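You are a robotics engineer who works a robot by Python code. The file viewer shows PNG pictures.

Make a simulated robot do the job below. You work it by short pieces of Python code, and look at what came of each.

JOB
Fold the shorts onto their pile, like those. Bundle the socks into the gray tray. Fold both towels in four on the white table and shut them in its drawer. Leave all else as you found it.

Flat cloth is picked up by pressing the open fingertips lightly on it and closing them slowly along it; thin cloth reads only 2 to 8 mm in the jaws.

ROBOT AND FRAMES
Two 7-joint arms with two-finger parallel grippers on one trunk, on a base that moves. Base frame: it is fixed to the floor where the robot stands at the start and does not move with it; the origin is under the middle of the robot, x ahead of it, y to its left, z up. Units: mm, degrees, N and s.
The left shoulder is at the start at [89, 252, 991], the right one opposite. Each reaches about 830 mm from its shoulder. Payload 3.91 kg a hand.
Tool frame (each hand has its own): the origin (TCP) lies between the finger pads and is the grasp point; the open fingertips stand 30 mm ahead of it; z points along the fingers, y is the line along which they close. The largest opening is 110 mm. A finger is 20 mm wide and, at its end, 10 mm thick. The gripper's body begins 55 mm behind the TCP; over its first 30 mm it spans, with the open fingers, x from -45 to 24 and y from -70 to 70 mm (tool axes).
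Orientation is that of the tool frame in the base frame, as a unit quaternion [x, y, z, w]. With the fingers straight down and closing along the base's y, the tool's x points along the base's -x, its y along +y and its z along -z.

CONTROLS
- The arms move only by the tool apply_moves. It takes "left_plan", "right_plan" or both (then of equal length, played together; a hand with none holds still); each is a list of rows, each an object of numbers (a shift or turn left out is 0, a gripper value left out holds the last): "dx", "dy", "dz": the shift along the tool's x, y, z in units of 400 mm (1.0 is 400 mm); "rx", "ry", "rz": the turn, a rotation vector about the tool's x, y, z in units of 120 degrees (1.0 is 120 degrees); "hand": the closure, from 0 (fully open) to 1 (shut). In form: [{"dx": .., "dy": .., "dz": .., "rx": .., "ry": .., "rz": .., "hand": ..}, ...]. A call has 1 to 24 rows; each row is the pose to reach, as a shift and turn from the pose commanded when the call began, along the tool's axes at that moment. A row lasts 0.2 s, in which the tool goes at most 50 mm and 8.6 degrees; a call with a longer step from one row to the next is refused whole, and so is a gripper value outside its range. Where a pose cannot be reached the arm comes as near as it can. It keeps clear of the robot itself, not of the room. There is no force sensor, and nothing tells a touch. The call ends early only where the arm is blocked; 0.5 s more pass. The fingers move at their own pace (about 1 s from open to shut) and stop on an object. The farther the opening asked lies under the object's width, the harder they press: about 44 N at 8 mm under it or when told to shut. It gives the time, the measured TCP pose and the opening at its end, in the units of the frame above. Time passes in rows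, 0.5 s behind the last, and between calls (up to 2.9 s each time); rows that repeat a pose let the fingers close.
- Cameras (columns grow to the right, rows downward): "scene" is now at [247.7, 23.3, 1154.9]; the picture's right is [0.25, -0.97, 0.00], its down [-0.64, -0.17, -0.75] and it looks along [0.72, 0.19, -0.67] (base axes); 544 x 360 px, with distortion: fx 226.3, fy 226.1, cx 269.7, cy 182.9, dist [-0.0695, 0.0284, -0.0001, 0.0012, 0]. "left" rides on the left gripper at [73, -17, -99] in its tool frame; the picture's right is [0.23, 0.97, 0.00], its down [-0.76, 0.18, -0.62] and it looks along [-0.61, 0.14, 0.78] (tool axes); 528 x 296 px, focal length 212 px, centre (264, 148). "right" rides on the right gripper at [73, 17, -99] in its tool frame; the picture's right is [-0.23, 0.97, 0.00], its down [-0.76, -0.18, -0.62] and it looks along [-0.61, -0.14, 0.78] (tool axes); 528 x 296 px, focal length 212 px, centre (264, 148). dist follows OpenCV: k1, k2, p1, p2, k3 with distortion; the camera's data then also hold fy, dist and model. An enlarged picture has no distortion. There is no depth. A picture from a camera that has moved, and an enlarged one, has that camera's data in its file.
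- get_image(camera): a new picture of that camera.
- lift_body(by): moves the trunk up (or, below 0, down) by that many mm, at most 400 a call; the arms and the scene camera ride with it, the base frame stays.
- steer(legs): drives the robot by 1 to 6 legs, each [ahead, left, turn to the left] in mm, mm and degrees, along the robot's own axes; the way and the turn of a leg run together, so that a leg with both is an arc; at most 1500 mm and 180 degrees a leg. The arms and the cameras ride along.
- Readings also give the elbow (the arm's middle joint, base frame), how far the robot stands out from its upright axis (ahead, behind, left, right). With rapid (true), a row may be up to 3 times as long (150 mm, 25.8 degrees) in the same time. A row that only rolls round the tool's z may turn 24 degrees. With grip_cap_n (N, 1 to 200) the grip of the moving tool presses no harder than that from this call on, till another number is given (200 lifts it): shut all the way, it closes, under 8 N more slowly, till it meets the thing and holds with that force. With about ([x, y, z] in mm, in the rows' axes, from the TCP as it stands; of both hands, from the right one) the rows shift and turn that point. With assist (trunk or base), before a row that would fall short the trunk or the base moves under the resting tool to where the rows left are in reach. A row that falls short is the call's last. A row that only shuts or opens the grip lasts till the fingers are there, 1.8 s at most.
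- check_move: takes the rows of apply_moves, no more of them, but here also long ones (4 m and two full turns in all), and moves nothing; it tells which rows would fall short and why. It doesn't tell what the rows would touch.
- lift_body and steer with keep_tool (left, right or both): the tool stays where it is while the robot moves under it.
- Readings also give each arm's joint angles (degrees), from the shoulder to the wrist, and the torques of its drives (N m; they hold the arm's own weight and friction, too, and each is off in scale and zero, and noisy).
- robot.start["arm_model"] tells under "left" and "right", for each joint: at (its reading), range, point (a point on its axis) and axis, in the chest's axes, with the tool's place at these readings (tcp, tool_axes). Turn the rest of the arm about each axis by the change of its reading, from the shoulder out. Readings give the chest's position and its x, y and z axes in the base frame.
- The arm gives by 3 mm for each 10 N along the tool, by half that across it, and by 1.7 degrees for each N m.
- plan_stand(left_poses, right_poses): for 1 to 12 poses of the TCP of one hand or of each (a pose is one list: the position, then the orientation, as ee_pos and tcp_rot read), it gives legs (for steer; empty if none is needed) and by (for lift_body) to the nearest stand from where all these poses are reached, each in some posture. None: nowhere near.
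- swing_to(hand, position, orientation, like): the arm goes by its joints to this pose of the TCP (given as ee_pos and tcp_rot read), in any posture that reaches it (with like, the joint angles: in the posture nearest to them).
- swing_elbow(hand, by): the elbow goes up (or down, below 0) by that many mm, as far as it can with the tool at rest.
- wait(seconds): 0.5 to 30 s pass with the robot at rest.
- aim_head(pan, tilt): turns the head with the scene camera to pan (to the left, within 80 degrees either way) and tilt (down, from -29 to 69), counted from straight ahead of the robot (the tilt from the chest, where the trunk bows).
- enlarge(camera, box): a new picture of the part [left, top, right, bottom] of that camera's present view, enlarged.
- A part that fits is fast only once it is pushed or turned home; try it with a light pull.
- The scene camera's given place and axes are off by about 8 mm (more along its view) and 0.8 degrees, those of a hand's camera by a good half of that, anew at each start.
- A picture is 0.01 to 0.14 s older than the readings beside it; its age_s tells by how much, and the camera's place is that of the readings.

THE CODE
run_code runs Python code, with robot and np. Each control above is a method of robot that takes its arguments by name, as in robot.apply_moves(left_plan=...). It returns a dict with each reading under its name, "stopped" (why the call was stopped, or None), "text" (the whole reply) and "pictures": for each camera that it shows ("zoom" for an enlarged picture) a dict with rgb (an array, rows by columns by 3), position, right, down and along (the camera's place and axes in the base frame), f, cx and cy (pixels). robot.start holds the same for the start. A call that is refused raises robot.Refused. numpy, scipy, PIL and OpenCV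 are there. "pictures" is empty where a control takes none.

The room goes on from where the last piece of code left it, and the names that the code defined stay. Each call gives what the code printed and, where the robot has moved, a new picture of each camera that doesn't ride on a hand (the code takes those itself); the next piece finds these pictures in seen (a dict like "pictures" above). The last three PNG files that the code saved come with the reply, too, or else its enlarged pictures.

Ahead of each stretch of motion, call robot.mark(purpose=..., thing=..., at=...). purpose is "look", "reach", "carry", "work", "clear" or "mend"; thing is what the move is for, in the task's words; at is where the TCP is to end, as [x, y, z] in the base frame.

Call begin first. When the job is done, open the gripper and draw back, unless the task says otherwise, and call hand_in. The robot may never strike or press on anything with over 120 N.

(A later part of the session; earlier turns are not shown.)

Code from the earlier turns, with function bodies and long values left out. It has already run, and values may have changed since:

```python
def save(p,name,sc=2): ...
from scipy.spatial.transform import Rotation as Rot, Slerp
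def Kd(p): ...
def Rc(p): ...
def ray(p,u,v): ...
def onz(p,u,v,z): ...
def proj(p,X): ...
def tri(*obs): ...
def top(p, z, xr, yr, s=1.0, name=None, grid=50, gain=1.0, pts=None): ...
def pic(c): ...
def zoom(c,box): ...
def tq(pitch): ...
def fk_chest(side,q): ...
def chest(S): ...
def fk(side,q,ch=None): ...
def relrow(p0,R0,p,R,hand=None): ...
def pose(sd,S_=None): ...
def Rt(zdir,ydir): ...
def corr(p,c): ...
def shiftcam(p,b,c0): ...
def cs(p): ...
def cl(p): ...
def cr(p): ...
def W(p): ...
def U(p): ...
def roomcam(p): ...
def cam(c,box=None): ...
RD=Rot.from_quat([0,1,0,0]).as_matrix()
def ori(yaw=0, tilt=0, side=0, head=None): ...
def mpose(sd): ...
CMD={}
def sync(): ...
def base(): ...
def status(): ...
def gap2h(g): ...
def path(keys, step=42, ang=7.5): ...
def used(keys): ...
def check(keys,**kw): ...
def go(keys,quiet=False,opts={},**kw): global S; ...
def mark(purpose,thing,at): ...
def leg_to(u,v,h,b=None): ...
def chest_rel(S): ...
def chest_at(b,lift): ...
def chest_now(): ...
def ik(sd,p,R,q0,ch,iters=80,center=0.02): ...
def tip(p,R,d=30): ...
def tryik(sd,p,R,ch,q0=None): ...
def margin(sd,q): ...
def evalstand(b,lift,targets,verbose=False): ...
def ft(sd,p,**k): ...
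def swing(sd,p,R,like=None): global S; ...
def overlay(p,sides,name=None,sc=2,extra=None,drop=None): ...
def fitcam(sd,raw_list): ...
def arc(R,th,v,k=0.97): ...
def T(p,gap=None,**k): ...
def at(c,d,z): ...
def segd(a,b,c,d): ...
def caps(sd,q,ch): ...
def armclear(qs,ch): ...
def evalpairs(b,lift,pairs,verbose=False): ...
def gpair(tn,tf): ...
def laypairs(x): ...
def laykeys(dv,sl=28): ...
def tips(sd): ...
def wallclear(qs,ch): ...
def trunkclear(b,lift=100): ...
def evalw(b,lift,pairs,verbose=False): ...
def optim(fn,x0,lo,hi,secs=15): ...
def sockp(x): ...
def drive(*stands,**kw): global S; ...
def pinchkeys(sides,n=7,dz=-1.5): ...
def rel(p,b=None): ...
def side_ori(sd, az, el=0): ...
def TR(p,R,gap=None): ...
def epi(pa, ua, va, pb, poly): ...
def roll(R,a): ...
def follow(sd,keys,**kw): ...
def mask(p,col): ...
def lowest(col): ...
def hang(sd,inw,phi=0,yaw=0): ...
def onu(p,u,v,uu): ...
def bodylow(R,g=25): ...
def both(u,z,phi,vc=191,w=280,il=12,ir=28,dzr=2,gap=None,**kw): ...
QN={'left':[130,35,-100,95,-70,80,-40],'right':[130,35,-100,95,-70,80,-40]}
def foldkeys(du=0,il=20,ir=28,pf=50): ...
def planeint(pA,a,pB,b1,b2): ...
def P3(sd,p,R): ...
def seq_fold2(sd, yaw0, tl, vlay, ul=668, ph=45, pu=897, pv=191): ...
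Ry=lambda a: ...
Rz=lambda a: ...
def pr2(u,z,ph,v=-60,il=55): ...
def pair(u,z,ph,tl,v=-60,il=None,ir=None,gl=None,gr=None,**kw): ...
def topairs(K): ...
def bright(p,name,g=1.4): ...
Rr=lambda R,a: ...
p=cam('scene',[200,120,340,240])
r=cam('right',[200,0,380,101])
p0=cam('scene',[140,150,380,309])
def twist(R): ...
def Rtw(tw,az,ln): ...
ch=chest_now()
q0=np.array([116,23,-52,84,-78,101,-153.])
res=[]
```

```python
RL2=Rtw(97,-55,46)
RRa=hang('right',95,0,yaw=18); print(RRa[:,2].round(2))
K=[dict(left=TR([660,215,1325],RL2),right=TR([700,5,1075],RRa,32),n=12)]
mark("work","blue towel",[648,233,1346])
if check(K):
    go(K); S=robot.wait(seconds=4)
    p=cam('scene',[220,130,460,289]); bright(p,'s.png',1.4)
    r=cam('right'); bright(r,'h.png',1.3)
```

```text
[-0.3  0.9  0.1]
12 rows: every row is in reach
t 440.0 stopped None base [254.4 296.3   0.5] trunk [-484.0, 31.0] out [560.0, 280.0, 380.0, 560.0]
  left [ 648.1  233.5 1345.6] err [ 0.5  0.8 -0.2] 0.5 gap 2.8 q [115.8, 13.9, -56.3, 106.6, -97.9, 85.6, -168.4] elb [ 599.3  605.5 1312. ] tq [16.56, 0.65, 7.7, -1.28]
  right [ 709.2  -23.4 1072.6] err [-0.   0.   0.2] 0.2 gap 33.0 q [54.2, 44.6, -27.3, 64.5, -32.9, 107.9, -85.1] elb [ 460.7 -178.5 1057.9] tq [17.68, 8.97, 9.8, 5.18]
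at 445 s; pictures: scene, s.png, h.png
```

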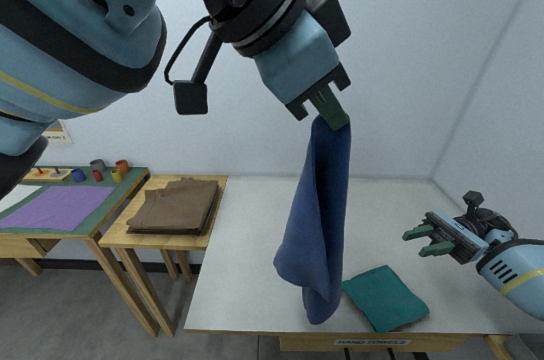

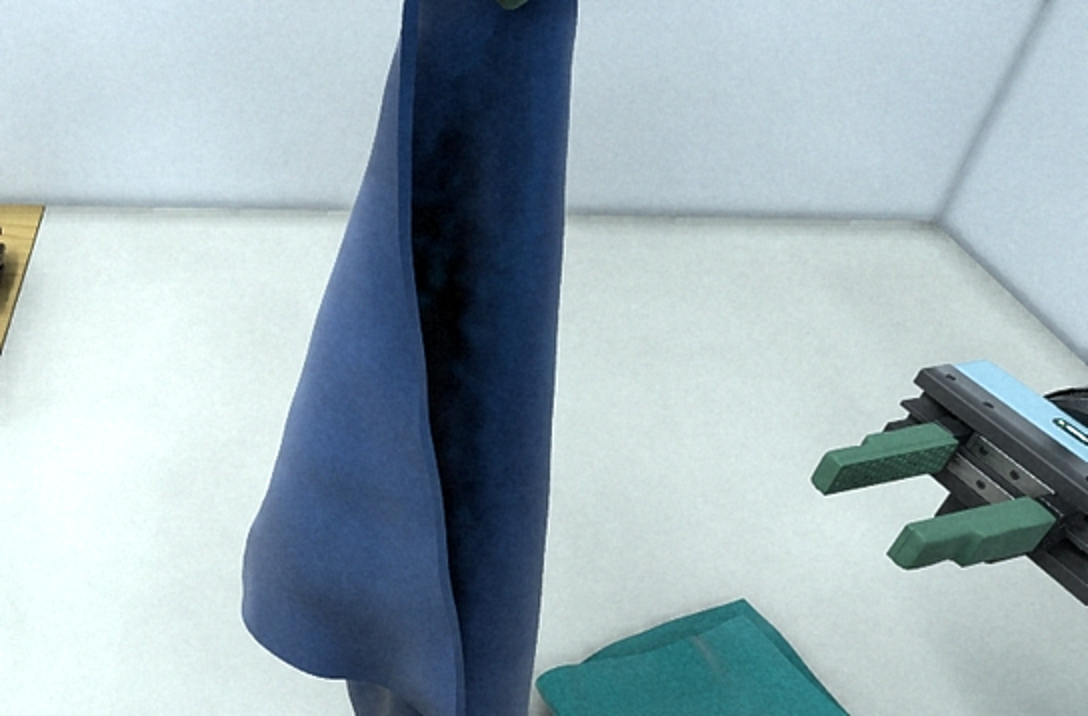

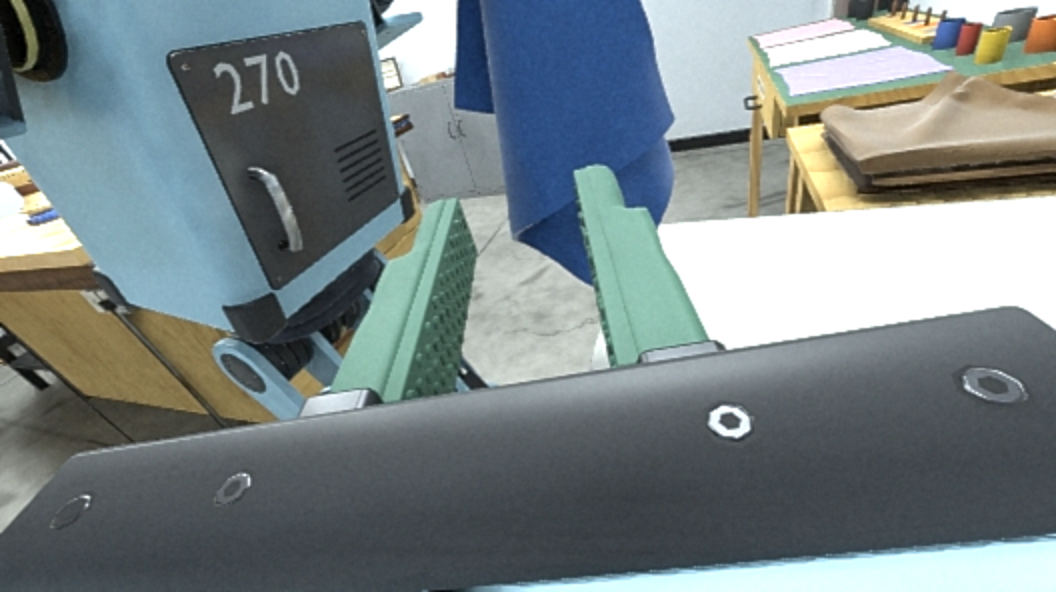

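```python
p=cam('scene',[240,220,400,330]); bright(p,'s.png',1.6)
r=cam('right',[170,0,370,112]); bright(r,'h.png',1.5)
r0=cam('right'); bright(r0,'l.png',1.3)
```

```text
at 449 s; pictures: s.png, h.png, l.png
```

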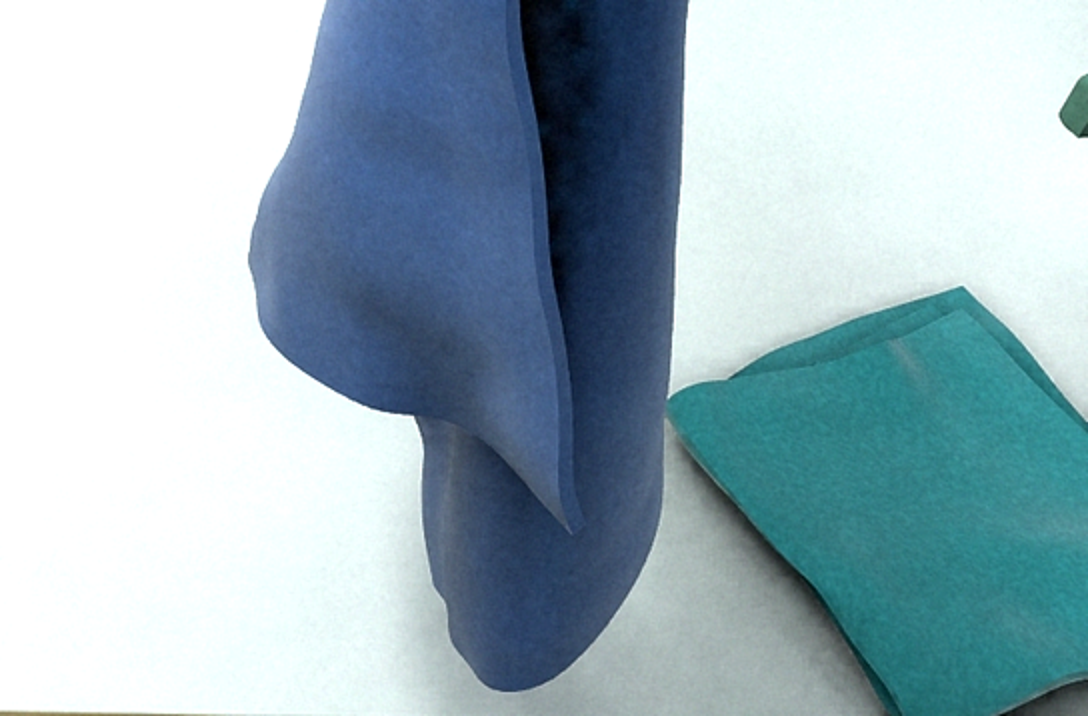

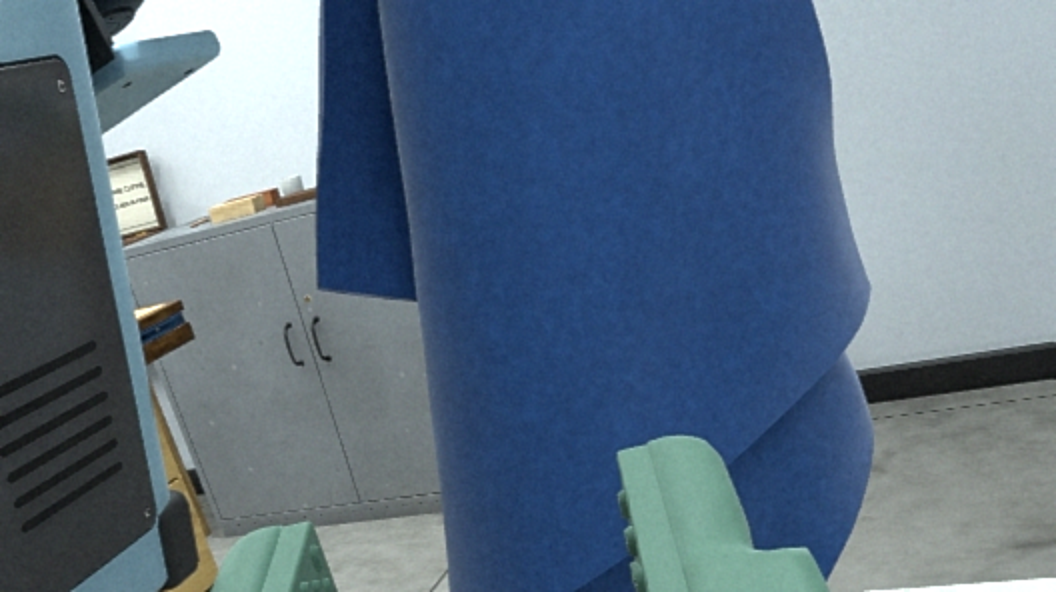

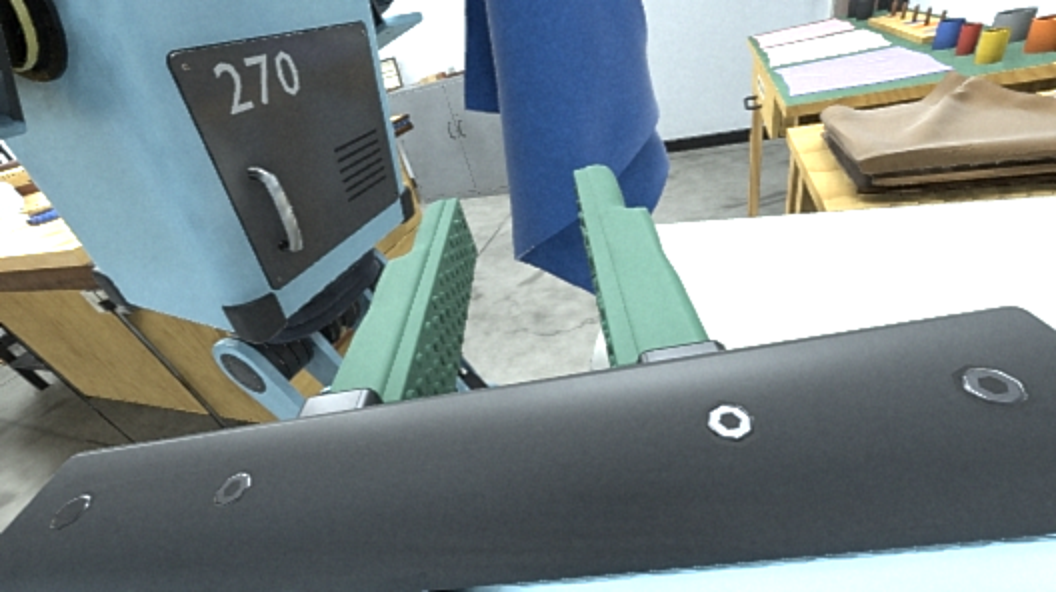

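```python
print(tri((p,572/2,535/2),(r,318/2,290/2)))
S=robot.wait(seconds=3)
p=cam('scene',[240,220,400,330]); bright(p,'s.png',1.6)
r=cam('right',[170,0,370,112]); bright(r,'h.png',1.5)
```

```text
(array([ 575.1,  208.8, 1076.1]), [1.7, 1.7])
at 454 s; pictures: scene, s.png, h.png
```

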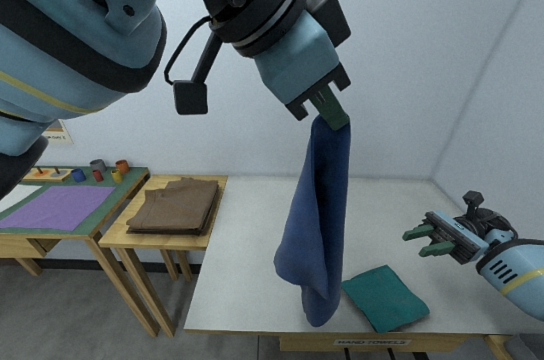

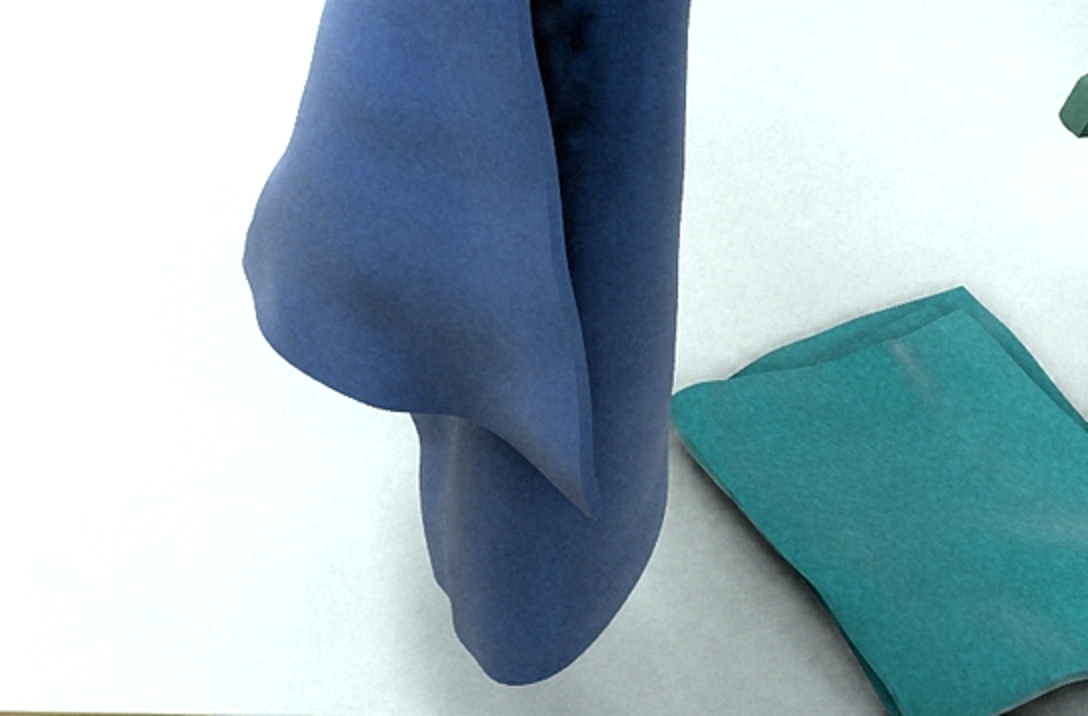

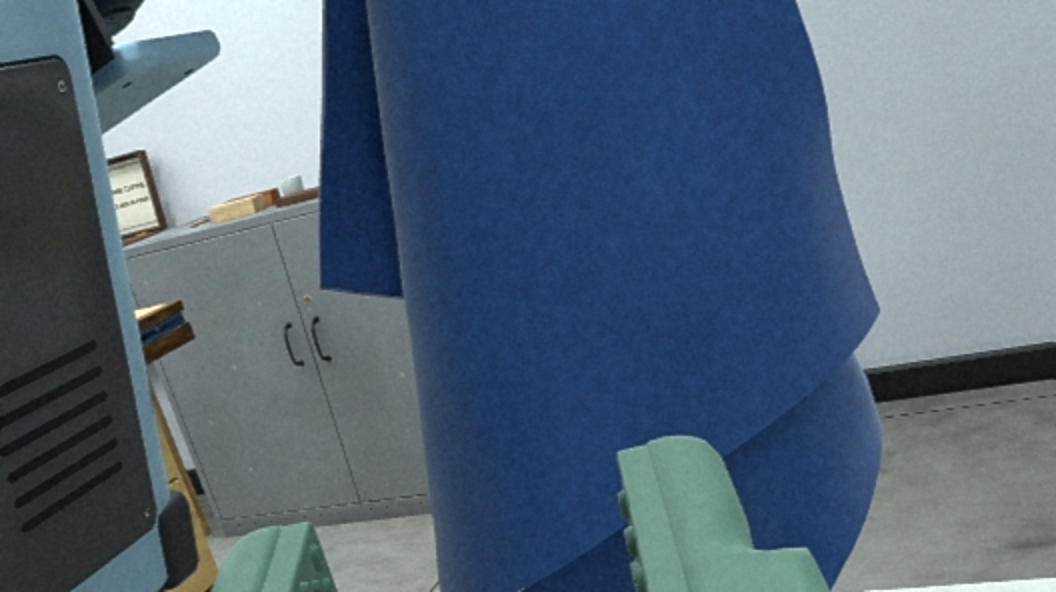

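```python
c=tri((p,591/2,520/2),(r,321/2,289/2)); print(c)
for px in ((550,480),(500,435),(460,415),(400,411)):
    print(px,planeint(p,(px[0]/2,px[1]/2),r,(321/2,289/2),(402/2,297/2)))
for px in ((588,420),(575,310)):
    print(px,planeint(p,(px[0]/2,px[1]/2),r,(321/2,289/2),(324/2,20/2)))
q0=np.array([54,44,-27,64,-33,108,-85.])
for C_ in ([595,220,1088],[645,220,1088]):
  for az in (45,55,65,75):
    R=hang('right',90,0,yaw=az-90)
    for back in (0,70):
        q,e,a,pts=ik('right',tip(np.array(C_)-back*R[:,2],R),R,q0,ch); print(C_,az,back,round(e,1),round(a,1),q.round(0),pts[5].round(0),pts[3].round(0))
```

```text
(array([ 578.6,  203.9, 1076.9]), [1.9, 1.9])
(550, 480) [ 588.   210.3 1073.8]
(500, 435) [ 603.3  219.4 1067.2]
(460, 415) [ 611.5  228.2 1062.6]
(400, 411) [ 615.6  243.3 1057.1]
(588, 420) [ 588.5  204.9 1099.4]
(575, 310) [ 597.   211.  1129.7]
[595, 220, 1088] 45 0 81.5 9.8 [ 41.  64. -67. 143. -37. -36. -98.] [ 473.   46. 1053.] [ 368. -243. 1084.]
[595, 220, 1088] 45 70 143.4 16.8 [-28.  73.  -7. 143. -60. -21. -81.] [ 417.  -47. 1027.] [ 235. -272. 1134.]
[595, 220, 1088] 55 0 44.4 5.2 [ 47.  68. -68. 143. -40. -21. -88.] [ 488.   29. 1071.] [ 371. -254. 1111.]
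[595, 220, 1088] 55 70 82.5 9.5 [-22.  67.  -0. 143. -51.  -0. -81.] [ 449.  -51. 1055.] [ 231. -262. 1109.]
[595, 220, 1088] 65 0 0.0 0.0 [ 45.  69. -61. 143. -58.  -4. -65.] [ 502.   21. 1088.] [ 368. -256. 1114.]
[595, 220, 1088] 65 70 12.5 1.5 [-11.  65.  -1. 143. -45.  17. -80.] [ 477.  -48. 1083.] [ 250. -257. 1090.]
[595, 220, 1088] 75 0 0.0 0.0 [ 28.  60. -35. 136. -58.  20. -65.] [ 538.    7. 1088.] [ 348. -234. 1059.]
[595, 220, 1088] 75 70 0.0 0.0 [  2.  63.  -6. 136. -41.  33. -80.] [ 520.  -60. 1088.] [ 277. -250. 1074.]
[645, 220, 1088] 45 0 14.0 1.7 [ 54.  61. -73. 143. -33. -34. -94.] [ 496.   62. 1083.] [ 407. -233. 1095.]
[645, 220, 1088] 45 70 80.1 9.4 [ 15.  74. -39. 143. -45. -24. -86.] [ 468.  -13. 1056.] [ 306. -269. 1118.]
[645, 220, 1088] 55 0 0.0 0.0 [ 59.  65. -74. 140. -40. -18. -81.] [ 519.   40. 1088.] [ 404. -245. 1118.]
[645, 220, 1088] 55 70 17.4 2.0 [  8.  71. -24. 143. -50.  -4. -75.] [ 485.  -24. 1082.] [ 297. -267. 1110.]
[645, 220, 1088] 65 0 0.0 0.0 [ 47.  63. -56. 134. -65.   3. -55.] [ 552.   21. 1088.] [ 389. -241. 1095.]
[645, 220, 1088] 65 70 0.0 0.0 [  9.  65. -15. 137. -47.  18. -75.] [ 522.  -43. 1088.] [ 296. -253. 1079.]
[645, 220, 1088] 75 0 0.0 0.0 [ 35.  54. -36. 127. -58.  26. -63.] [ 588.    7. 1088.] [ 378. -214. 1043.]
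[645, 220, 1088] 75 70 0.0 0.0 [ 17.  60. -16. 127. -44.  36. -75.] [ 570.  -60. 1088.] [ 320. -238. 1057.]
at 454 s; pictures: none, as the robot has not moved
```

```python
RL3=Rz(30)@RL2
RRb=hang('right',92,0,yaw=-24)
pre=np.array([672,220,1080.])-75*RRb[:,2]
K=[dict(left=TR([745,270,1325],RL3),right=TR(pre,RRb,30),n=14)]
mark("work","blue towel",[725,279,1346])
if check(K):
    go(K); S=robot.wait(seconds=4)
    p=cam('scene',[220,190,380,300]); bright(p,'s.png',1.6)
    r=cam('right',[160,10,380,134]); bright(r,'h.png',1.5)
```

```text
14 rows: every row is in reach
t 456.7 stopped None base [254.4 296.3   0.5] trunk [-484.0, 31.0] out [500.0, 280.0, 380.0, 610.0]
  left [ 725.6  279.4 1345.8] err [ 0.1  0.2 -0. ] 0.2 gap 2.8 q [120.8, 15.2, -64.3, 100.2, -109.4, 93.4, -150.5] elb [ 591.1  611.4 1334.8] tq [17.84, 0.4, 7.86, -1.17]
  right [ 629.1  125.3 1076.3] err [-0.3  1.1 -0. ] 0.3 gap 31.0 q [13.6, 59.4, -17.8, 129.3, -43.4, 24.3, -79.7] elb [ 308.6 -237.3 1053. ] tq [9.05, 9.22, 10.96, 4.8]
at 461 s; pictures: scene, s.png, h.png
```

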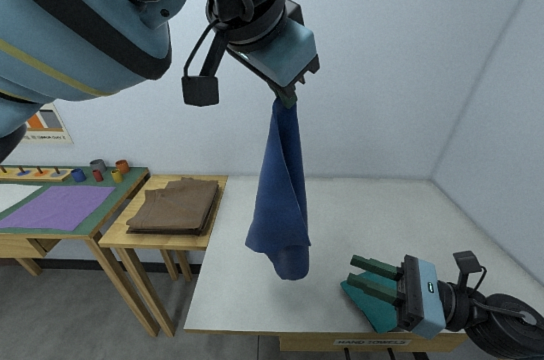

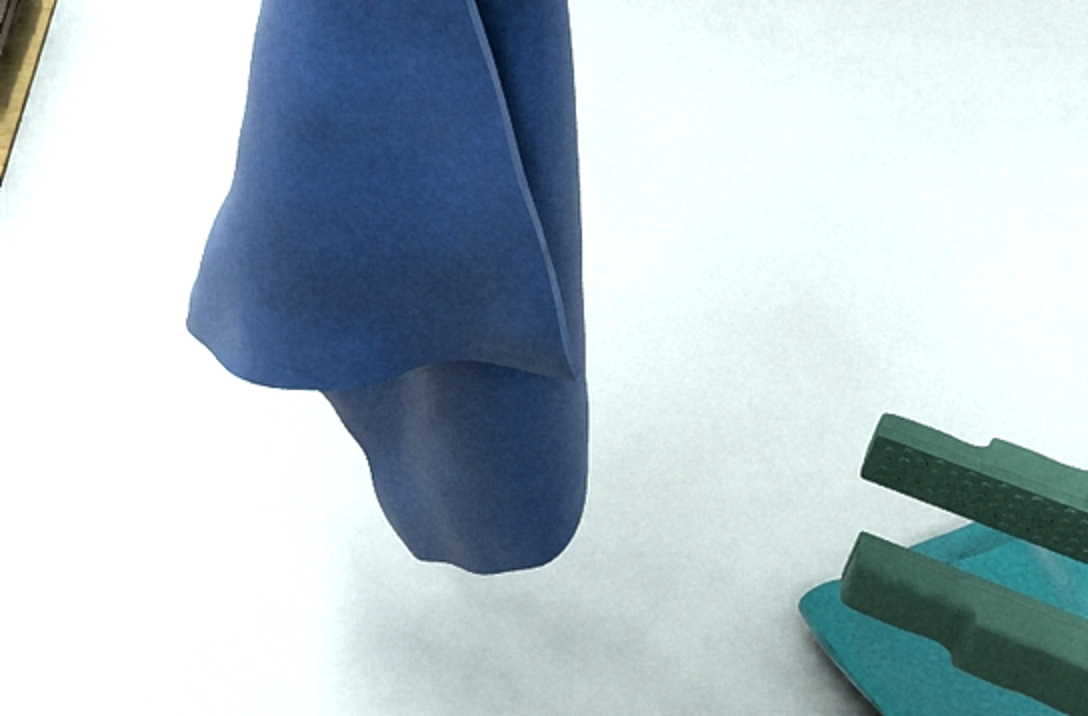

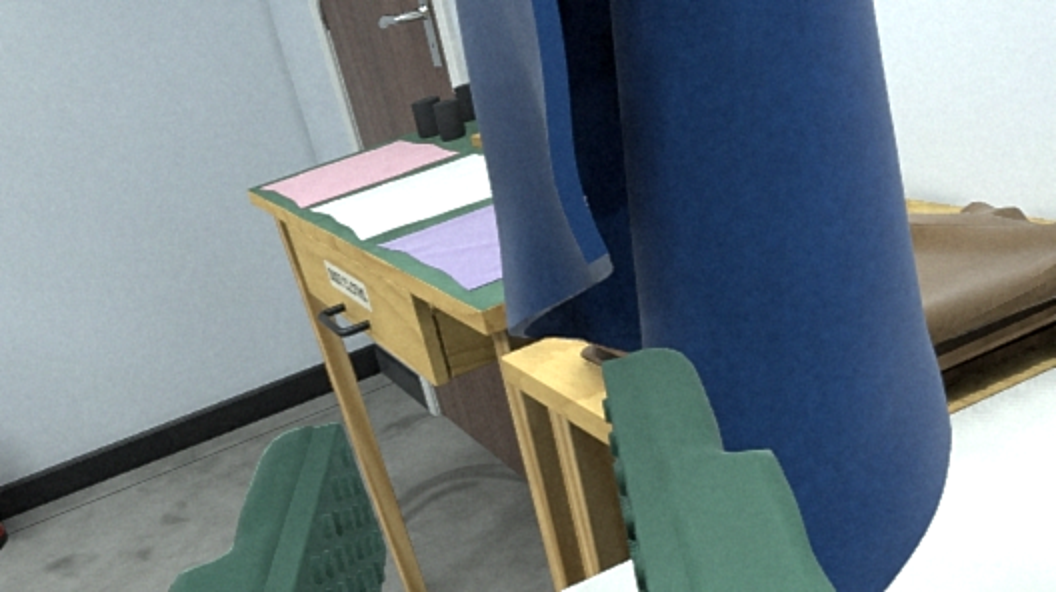

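```python
print(tri((p,574/2,379/2),(r,600/2,268/2)))
for px in ((520,370),(470,361),(420,366)):
    print(px,epi(p,px[0]/2,px[1]/2,r,[(600/2,270/2),(560/2,298/2),(525/2,320/2),(512/2,335/2)]))
S=robot.wait(seconds=1.5)
p=cam('scene',[220,190,380,300]); bright(p,'s.png',1.6)
r=cam('right',[160,10,380,134]); bright(r,'h.png',1.5)
```

```text
(array([ 691.1,  222.5, 1068.2]), [6.8, 6.8])
(520, 370) (array([ 689.5,  239.5, 1063.2]), 0.3)
(470, 361) (array([ 696.7,  254.1, 1058.4]), 0.2)
(420, 366) (array([ 699.1,  269.3, 1052.8]), 0.3)
at 466 s; pictures: scene, s.png, h.png
```

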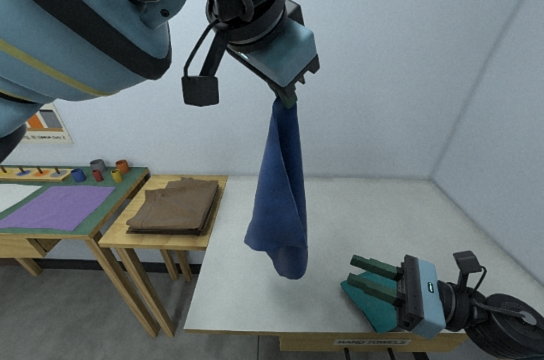

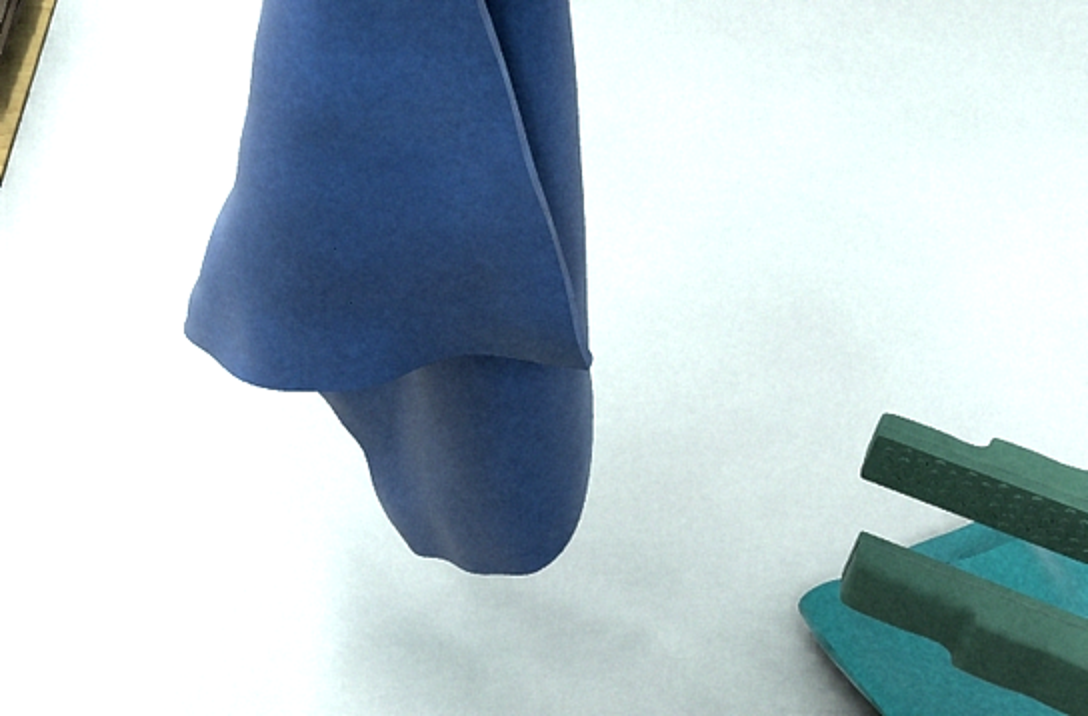

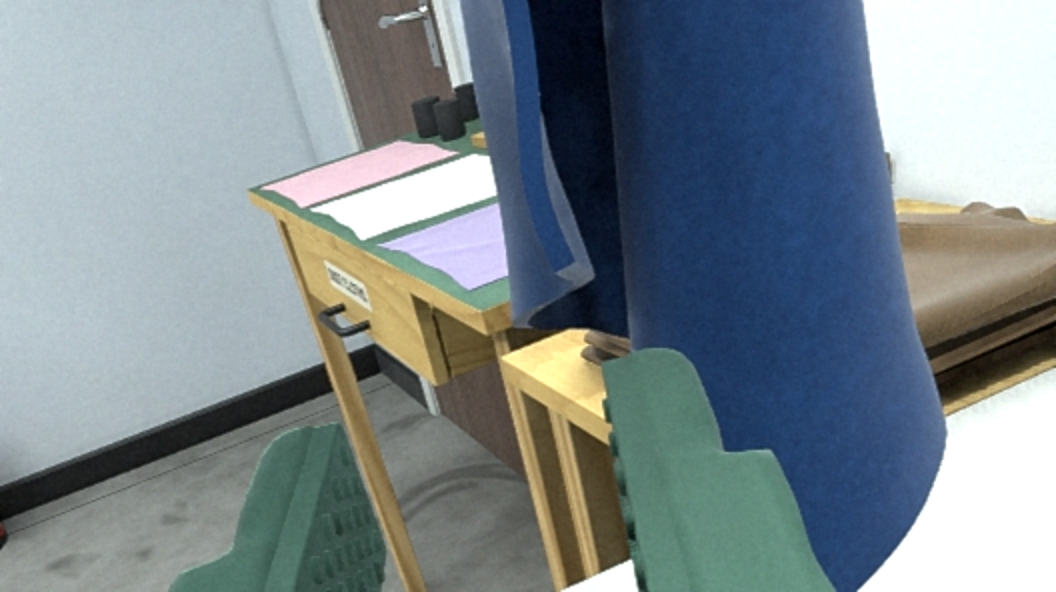

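```python
c=tri((p,590/2,366/2),(r,564/2,273/2)); print(c)
for px in ((540,360),(490,355),(440,358)):
    print(px,epi(p,px[0]/2,px[1]/2,r,[(564/2,273/2),(590/2,280/2),(560/2,298/2),(525/2,320/2)]))
for px in ((578,310),(560,250)):
    print(px,epi(p,px[0]/2,px[1]/2,r,[(564/2,273/2),(532/2,200/2),(526/2,80/2),(514/2,0)]))
def onv(q,a,b_,vv):
    o,w=ray(q,a,b_); return o+w*(vv-o[1])/w[1]
for vv in (225,245,265): print(vv,'roll',onv(r,625/2,270/2,vv),'flap',onv(r,590/2,276/2,vv),onv(r,564/2,273/2,vv))
```

```text
(array([ 685.9,  219.5, 1073.4]), [2.3, 2.3])
(540, 360) (array([ 691.3,  233.5, 1065.7]), 0.3)
(490, 355) (array([ 697.1,  248. , 1060.8]), 0.4)
(440, 358) (array([ 700.1,  263.1, 1055.5]), 0.3)
(578, 310) (array([ 687.5,  225.1, 1092.5]), 0.0)
(560, 250) (array([ 693. ,  231.6, 1111.4]), 0.5)
225 roll [ 703.2  225.  1069.3] flap [ 695.4  225.  1070.7] [ 690.1  225.  1073.1]
245 roll [ 713.3  245.  1062.8] flap [ 704.7  245.  1064.3] [ 698.8  245.  1066.9]
265 roll [ 723.5  265.  1056.2] flap [ 714.   265.  1057.9] [ 707.5  265.  1060.8]
at 466 s; pictures: none, as the robot has not moved
```

```python
RRc=hang('right',78,0,yaw=-22)
tgt=np.array([695.5,246,1073.])
K=[dict(right=TR(tgt-60*RRc[:,2],RRc,18),n=3),dict(right=TR(tgt-34*RRc[:,2],RRc,16),n=2)]
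mark("reach","blue towel",list(tip(tgt,RRc)))
if check(K):
    go(K)
    p=cam('scene',[260,200,380,279]); bright(p,'s.png',1.6)
    r=cam('right',[180,20,360,121]); bright(r,'h.png',1.5)
```

```text
5 rows: every row is in reach
t 467.7 stopped None base [254.4 296.3   0.5] trunk [-484.0, 31.0] out [500.0, 280.0, 380.0, 600.0]
  left [ 725.4  279.8 1346. ] err [-0.   0.7  0.2] 0.3 gap 2.8 q [120.7, 15.4, -64.2, 100.3, -109.3, 93.4, -150.6] elb [ 591.1  611.4 1334.8] tq [17.16, 1.0, 7.77, -1.41]
  right [ 672.1  188.4 1086.4] err [0.  0.4 0.1] 0.5 gap 16.0 q [58.4, 60.8, -57.2, 127.0, -83.4, 19.3, -28.9] elb [ 421.7 -233.  1109. ] tq [13.41, 6.08, 12.22, 3.92]
at 468 s; pictures: scene, s.png, h.png
```

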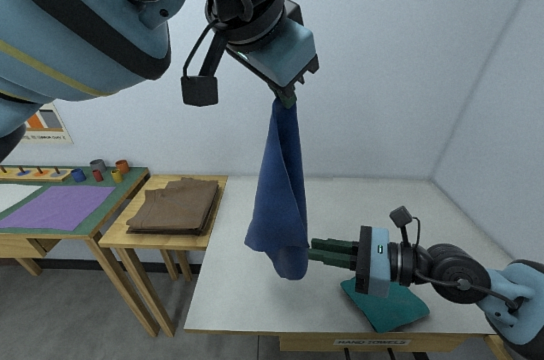

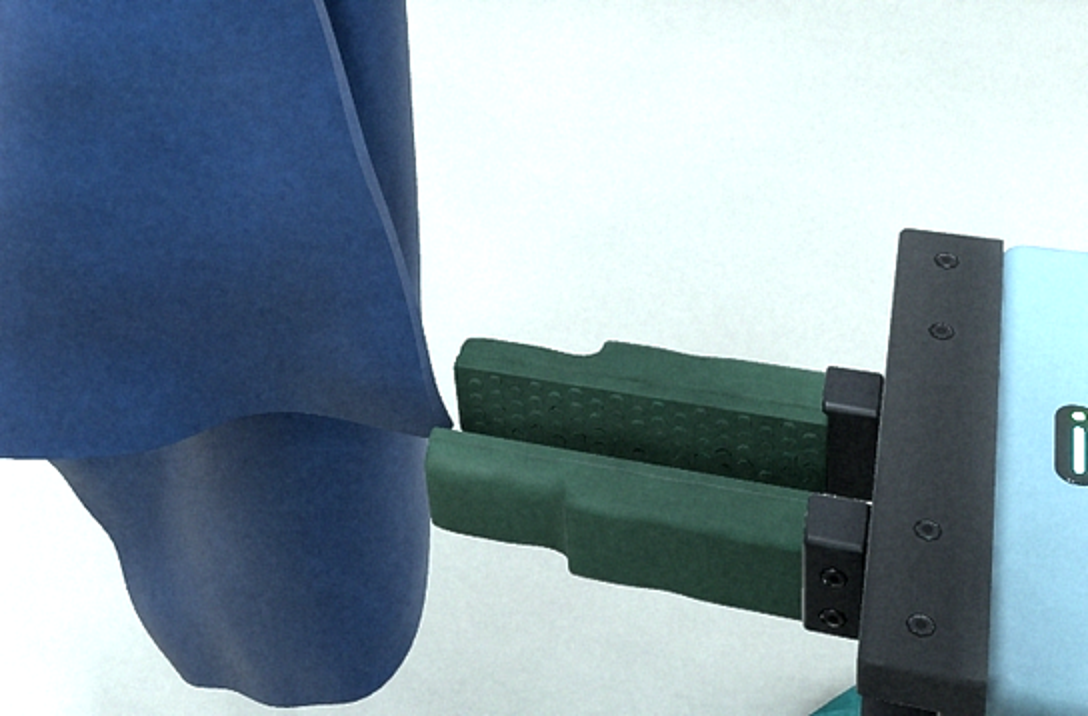

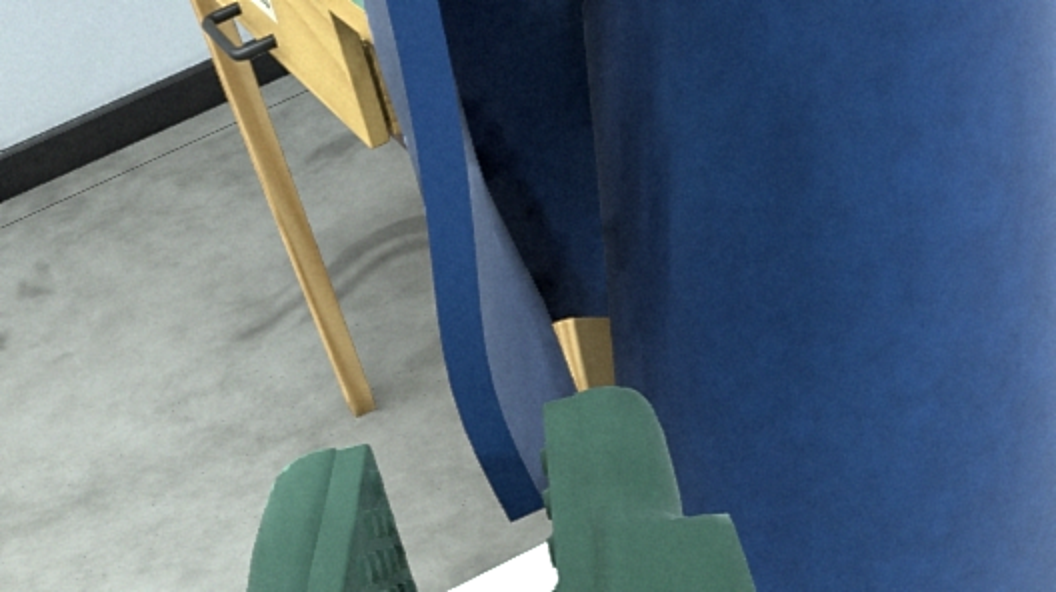

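```python
go([dict(right=TR(tgt+[0,-3,0],RRc,13),n=4)],quiet=True)
r=cam('right',[180,20,360,121]); bright(r,'h.png',1.5)
go([dict(right=TR(tgt+[-1,-3,0],RRc,0),n=3)])
p=cam('scene',[260,200,380,279]); bright(p,'s.png',1.6)
r=cam('right',[180,20,360,121]); bright(r,'l.png',1.5)
```

```text
t 471.9 stopped None base [254.4 296.3   0.5] trunk [-484.0, 31.0] out [500.0, 280.0, 380.0, 580.0]
  left [ 725.4  279.8 1345.8] err [-0.   0.7 -0. ] 0.3 gap 2.8 q [120.7, 15.3, -64.2, 100.3, -109.4, 93.4, -150.6] elb [ 591.1  611.4 1334.8] tq [17.58, 0.38, 7.55, -1.74]
  right [ 684.1  216.3 1079.4] err [0.6 0.6 0.2] 0.4 gap 2.8 q [60.5, 55.1, -59.9, 124.4, -93.8, 19.7, -20.1] elb [ 445.4 -213.  1094.9] tq [14.33, 4.19, 12.17, 4.07]
at 472 s; pictures: scene, h.png, s.png, l.png
```

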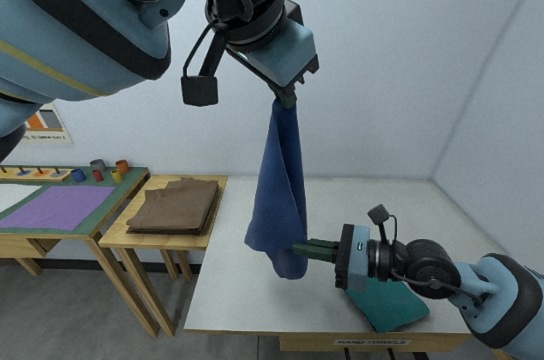

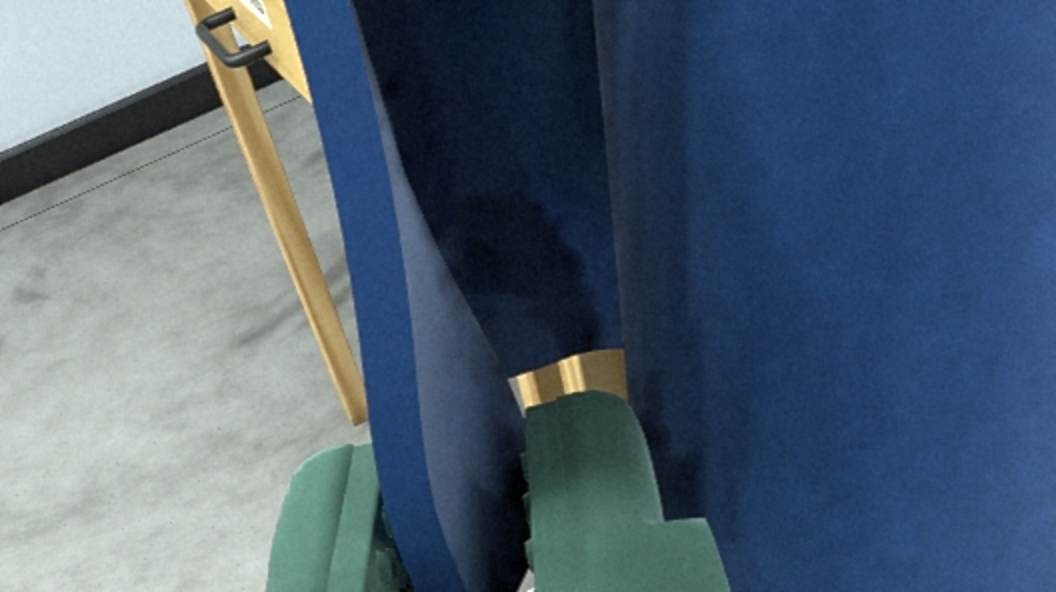

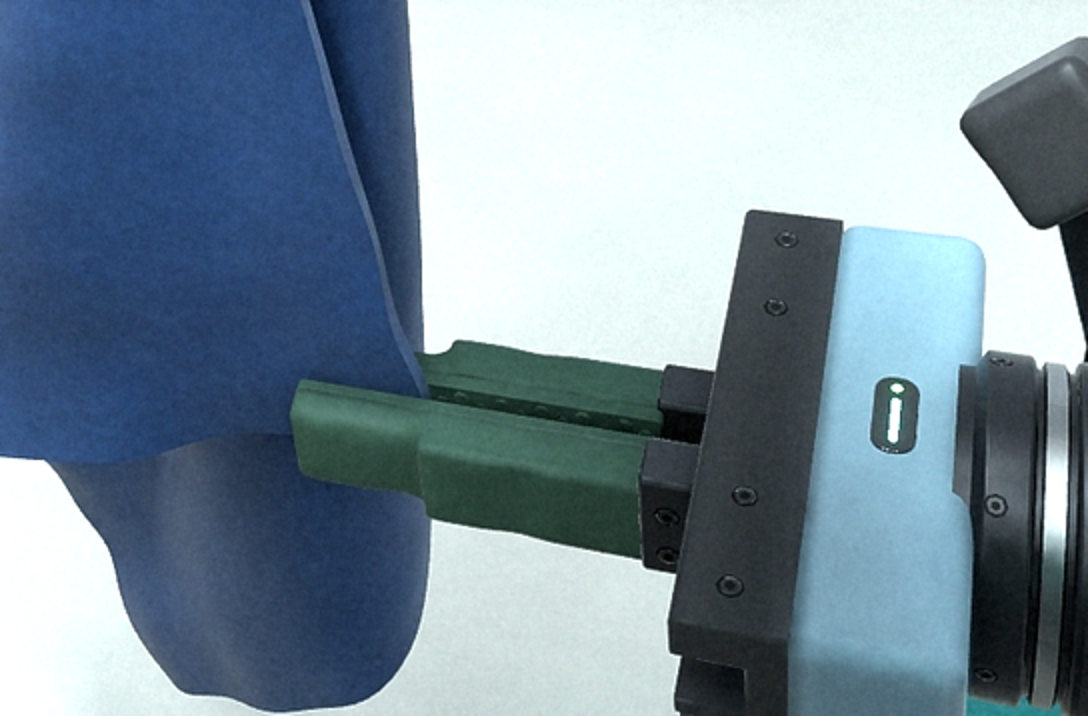

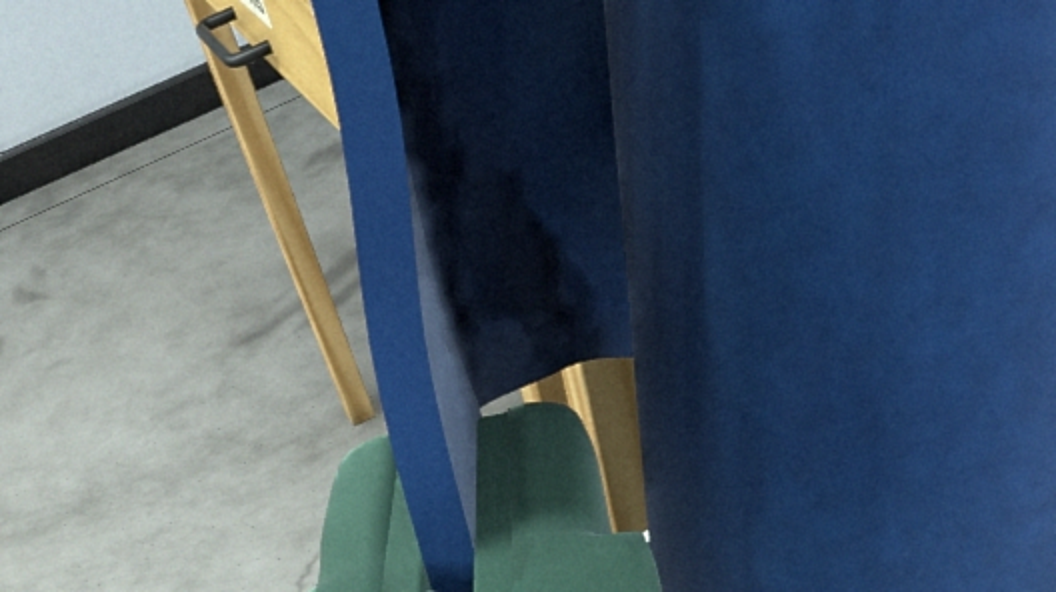

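```python
K=[dict(left=TR([748,335,1320],Rtw(175,-45,40)),right=TR([715,185,1130],hang('right',65,5,yaw=-12)),step=25),
   dict(left=TR([752,405,1300],Rtw(225,-60,30)),right=TR([740,180,1210],hang('right',48,10,yaw=-5)),step=25),
   dict(left=TR([750,452,1265],hang('left',20,10)),right=TR([750,190,1265],hang('right',30,10)),step=22)]
mark("work","blue towel",[745,321,1292])
if check(K):
    go(K); S=robot.wait(seconds=1.5)
    p=cam('scene'); bright(p,'s.png',1.2)
```

```text
22 rows: every row is in reach
t 477.4 stopped None base [254.4 296.3   0.5] trunk [-484.0, 31.0] out [540.0, 280.0, 510.0, 500.0]
  left [ 745.2  463.7 1292.9] err [0.1 1.5 0.1] 0.3 gap 2.8 q [113.4, 36.0, -60.0, 89.8, -79.0, 103.1, -32.6] elb [ 558.4  724.3 1288.9] tq [18.03, -0.57, 7.52, 0.39]
  right [ 745.4  176.3 1290.2] err [-0.1  1.3 -0.4] 0.2 gap 2.8 q [112.2, 35.6, -61.5, 91.6, -74.7, 91.6, -30.4] elb [ 563.7 -126.6 1282.9] tq [20.99, -0.91, 11.97, 0.71]
at 479 s; pictures: scene, s.png
```

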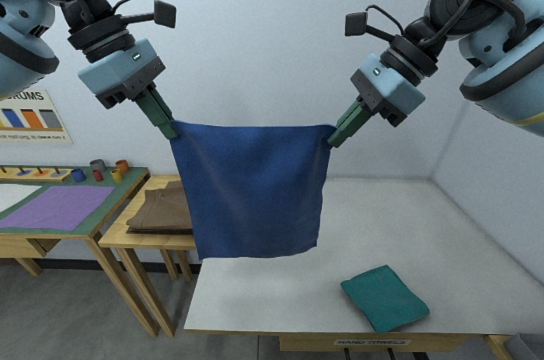

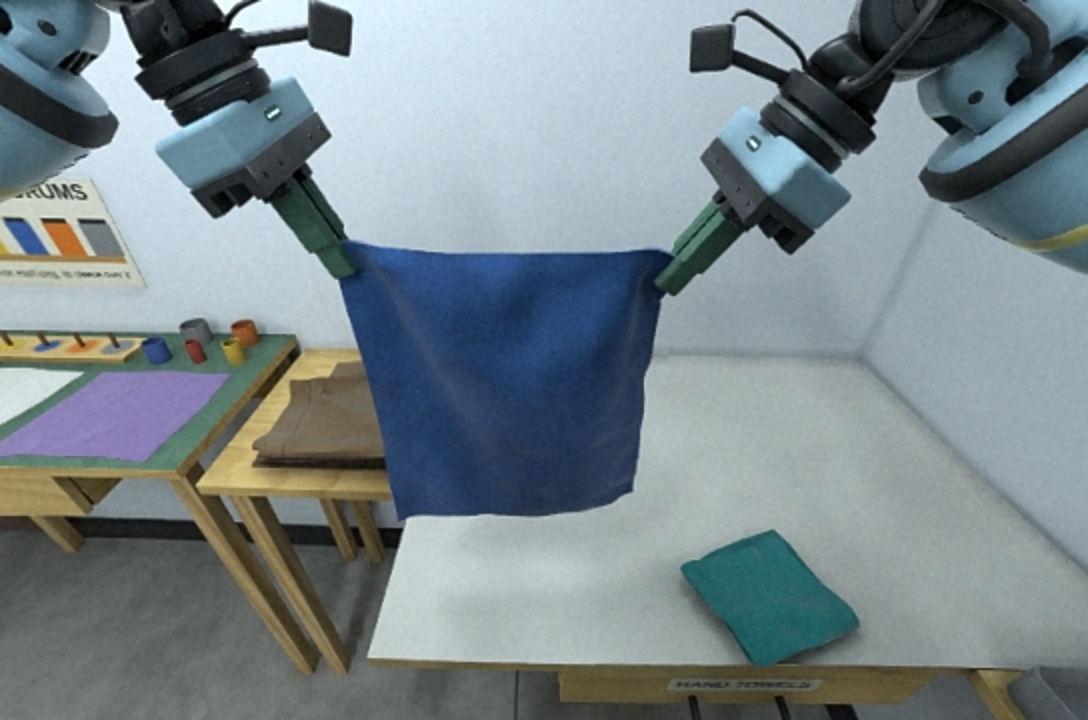

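```python
p=cam('scene')
for nm,px in (('TL',(347,240)),('TR',(672,256)),('BL',(399,518)),('Bm',(515,515)),('BR',(633,490))):
    print(nm,[onu(p,px[0]/2,px[1]/2,uu) for uu in (740,755,775)])
QN['left']=np.array([113,36,-60,90,-79,103,-33.]); QN['right']=np.array([112,36,-61,92,-75,92,-30.])
def cfold(ub,vc,w=272,pf=44):
    du=ub-715; kw=dict(il=20,ir=28,vc=vc,w=w)
    return [both(705+du,1140,8,step=22,**kw),both(745+du,1108,5,step=18,**kw),both(810+du,1065,5,step=22,**kw),both(880+du,1005,5,step=25,**kw),both(905+du,975,10,step=20,**kw),
            both(880+du,957,20,step=25,**kw),both(810+du,918,36,step=25,**kw),both(765+du,878,pf-1,step=20,**kw),both(742+du,847,pf,step=15,**kw)]
def m2(uc,vc,rot,z,ph,tr=28,tl=0,sep=112,gl=None,gr=None,**kw):
    # rot=0: hands in line along u (right near, left far); rot=90: right on the right
    Z=Rz(rot); d=Z@np.array([sep/2,0,0]); c=np.array([uc,vc,z])
    Rr_=Ry(ph)@Z@Ry(tr)@ori(yaw=180); Rl_=Ry(ph)@Z@Ry(tl)@ori(yaw=180)
    return dict(left=TR(c+d,Rl_,gl),right=TR(c-d,Rr_,gr),**kw)
for lf in (234,160):
    print(lf,'cfold',evalw(base(),lf,topairs(cfold(692,315))))
    QS=dict(QN); QN['left']=np.array([90,10,-80,60,-110,80,50.]); QN['right']=np.array([70,20,-70,90,-130,60,40.])
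    seq=[m2(772,315,0,825,0,tr=28,tl=3),m2(772,310,0,985,0,tr=28,tl=3),m2(800,260,45,990,5,tr=28,tl=3),m2(840,200,90,985,15,tr=28,tl=3),m2(760,200,90,915,35,tr=28,tl=3),m2(685,200,90,850,38,tr=28,tl=3)]
    print(lf,'m2',evalw(base(),lf,topairs(seq),True)); QN.update(QS)
```

```text
TL [array([ 740. ,  445.7, 1297. ]), array([ 755. ,  452.4, 1291.9]), array([ 775. ,  461.3, 1285.1])]
TR [array([ 740. ,  191.9, 1287.4]), array([ 755. ,  187.4, 1281.9]), array([ 775. ,  181.4, 1274.4])]
BL [array([740. , 461.2, 955.4]), array([755. , 468.5, 935.2]), array([775. , 478.4, 908.2])]
Bm [array([740. , 320.7, 966.4]), array([755. , 321.8, 946.7]), array([775. , 323.4, 920.4])]
BR [array([ 740. ,  187. , 1013.8]), array([755. , 182.2, 996.2]), array([775. , 175.9, 972.7])]
234 cfold 0.495510298920072
trunk 337.98059363871755
   left [826.4 315.  855. ] err 0.0 0.0 q [  86.   -1.  -92.   45. -104.   74.   48.] elb [ 596.  515. 1125.] m 18
   right [701.9 315.  851.5] err 0.0 0.0 q [  82.   10. -102.   96. -143.   80.   97.] elb [ 590.   17. 1097.] m 21
   clear 30 wall 429
   left [ 826.4  310.  1015. ] err 0.0 0.0 q [103.   4. -94.  59. -91.  85.  55.] elb [ 615.  543. 1224.] m 27
   right [ 701.9  310.  1011.5] err 0.0 0.0 q [ 106.   12. -101.  108. -119.   84.  101.] elb [ 617.    7. 1237.] m 31
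   clear 26 wall 419
   left [ 835.9  298.5 1019.7] err 0.0 0.0 q [105.   1. -97.  57. -93.  83. 101.] elb [ 614.  527. 1233.] m 24
   right [ 748.2  210.4 1015.5] err 0.0 0.0 q [ 103.   39.  -98.  113. -116.   58.   37.] elb [ 564. -139. 1221.] m 31
   clear 30 wall 273
   left [ 832.2  254.4 1013.9] err 0.0 0.0 q [ 104.   -4.  -96.   58. -102.   80.  154.] elb [ 611.  499. 1225.] m 18
   right [ 833.1  129.9 1010.6] err 0.0 0.0 q [ 98.  42. -90.  86. -82.  56. -53.] elb [ 552. -154. 1201.] m 57
   clear 30 wall 258
   left [742.8 254.4 939.5] err 0.0 0.0 q [  75.    4.  -81.   93. -154.   95.  171.] elb [ 575.  547. 1073.] m 1
   right [744.8 129.9 936.7] err 0.0 0.0 q [  78.   55.  -86.  115. -131.   40.  -27.] elb [ 479. -210. 1136.] m 29
   clear 30 wall 202
   left [666.6 254.4 873.6] err 20.8 9.3 q [  63.    6.  -86.  101. -163.   98.  171.] elb [ 532.  554. 1010.] m -48
   right [668.7 129.9 870.9] err 0.0 0.0 q [  43.   56.  -64.  122. -153.   42.  -28.] elb [ 400. -215. 1055.] m 11
   clear 32 wall 197
234 m2 -47.578424485975916
160 cfold 5.00072471056272
trunk 337.98059363871755
   left [826.4 315.  855. ] err 0.0 0.0 q [ 104.    7.  -92.   67. -101.   81.   60.] elb [ 638.  563. 1087.] m 30
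   right [701.9 315.  851.5] err 0.0 0.0 q [ 100.   12.  -98.  108. -135.   89.  101.] elb [ 634.   10. 1060.] m 26
   clear 30 wall 422
   left [ 826.4  310.  1015. ] err 0.0 0.0 q [123.   7. -93.  69. -84.  89.  61.] elb [ 640.  563. 1196.] m 26
   right [ 701.9  310.  1011.5] err 0.0 0.0 q [ 127.   12.  -96.  114. -108.   88.  103.] elb [ 639.    5. 1217.] m 27
   clear 29 wall 417
   left [ 835.9  298.5 1019.7] err 0.0 0.0 q [125.   4. -97.  67. -85.  87. 107.] elb [ 639.  547. 1209.] m 27
   right [ 748.2  210.4 1015.5] err 0.0 0.0 q [ 120.   41.  -91.  120. -107.   67.   38.] elb [ 585. -149. 1173.] m 24
   clear 30 wall 263
   left [ 832.2  254.4 1013.9] err 0.0 0.0 q [125.  -1. -98.  68. -92.  84. 159.] elb [ 637.  516. 1207.] m 13
   right [ 833.1  129.9 1010.6] err 0.0 0.0 q [113.  46. -84.  95. -82.  65. -46.] elb [ 568. -172. 1146.] m 49
   clear 30 wall 240
   left [742.8 254.4 939.5] err 0.0 0.1 q [  89.    3.  -75.  102. -150.  108.  171.] elb [ 615.  542. 1015.] m 1
   right [744.8 129.9 936.7] err 0.0 0.0 q [  96.   60.  -83.  126. -124.   49.  -24.] elb [ 498. -228. 1093.] m 18
   clear 30 wall 184
   left [666.6 254.4 873.6] err 11.1 6.0 q [  75.    3.  -80.  112. -163.  113.  171.] elb [570. 542. 940.] m -28
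   right [668.7 129.9 870.9] err 0.0 0.0 q [  68.   64.  -72.  137. -149.   50.  -18.] elb [ 441. -241. 1031.] m 7
   clear 31 wall 171
160 m2 -28.060988490173152
at 479 s; pictures: none, as the robot has not moved
```

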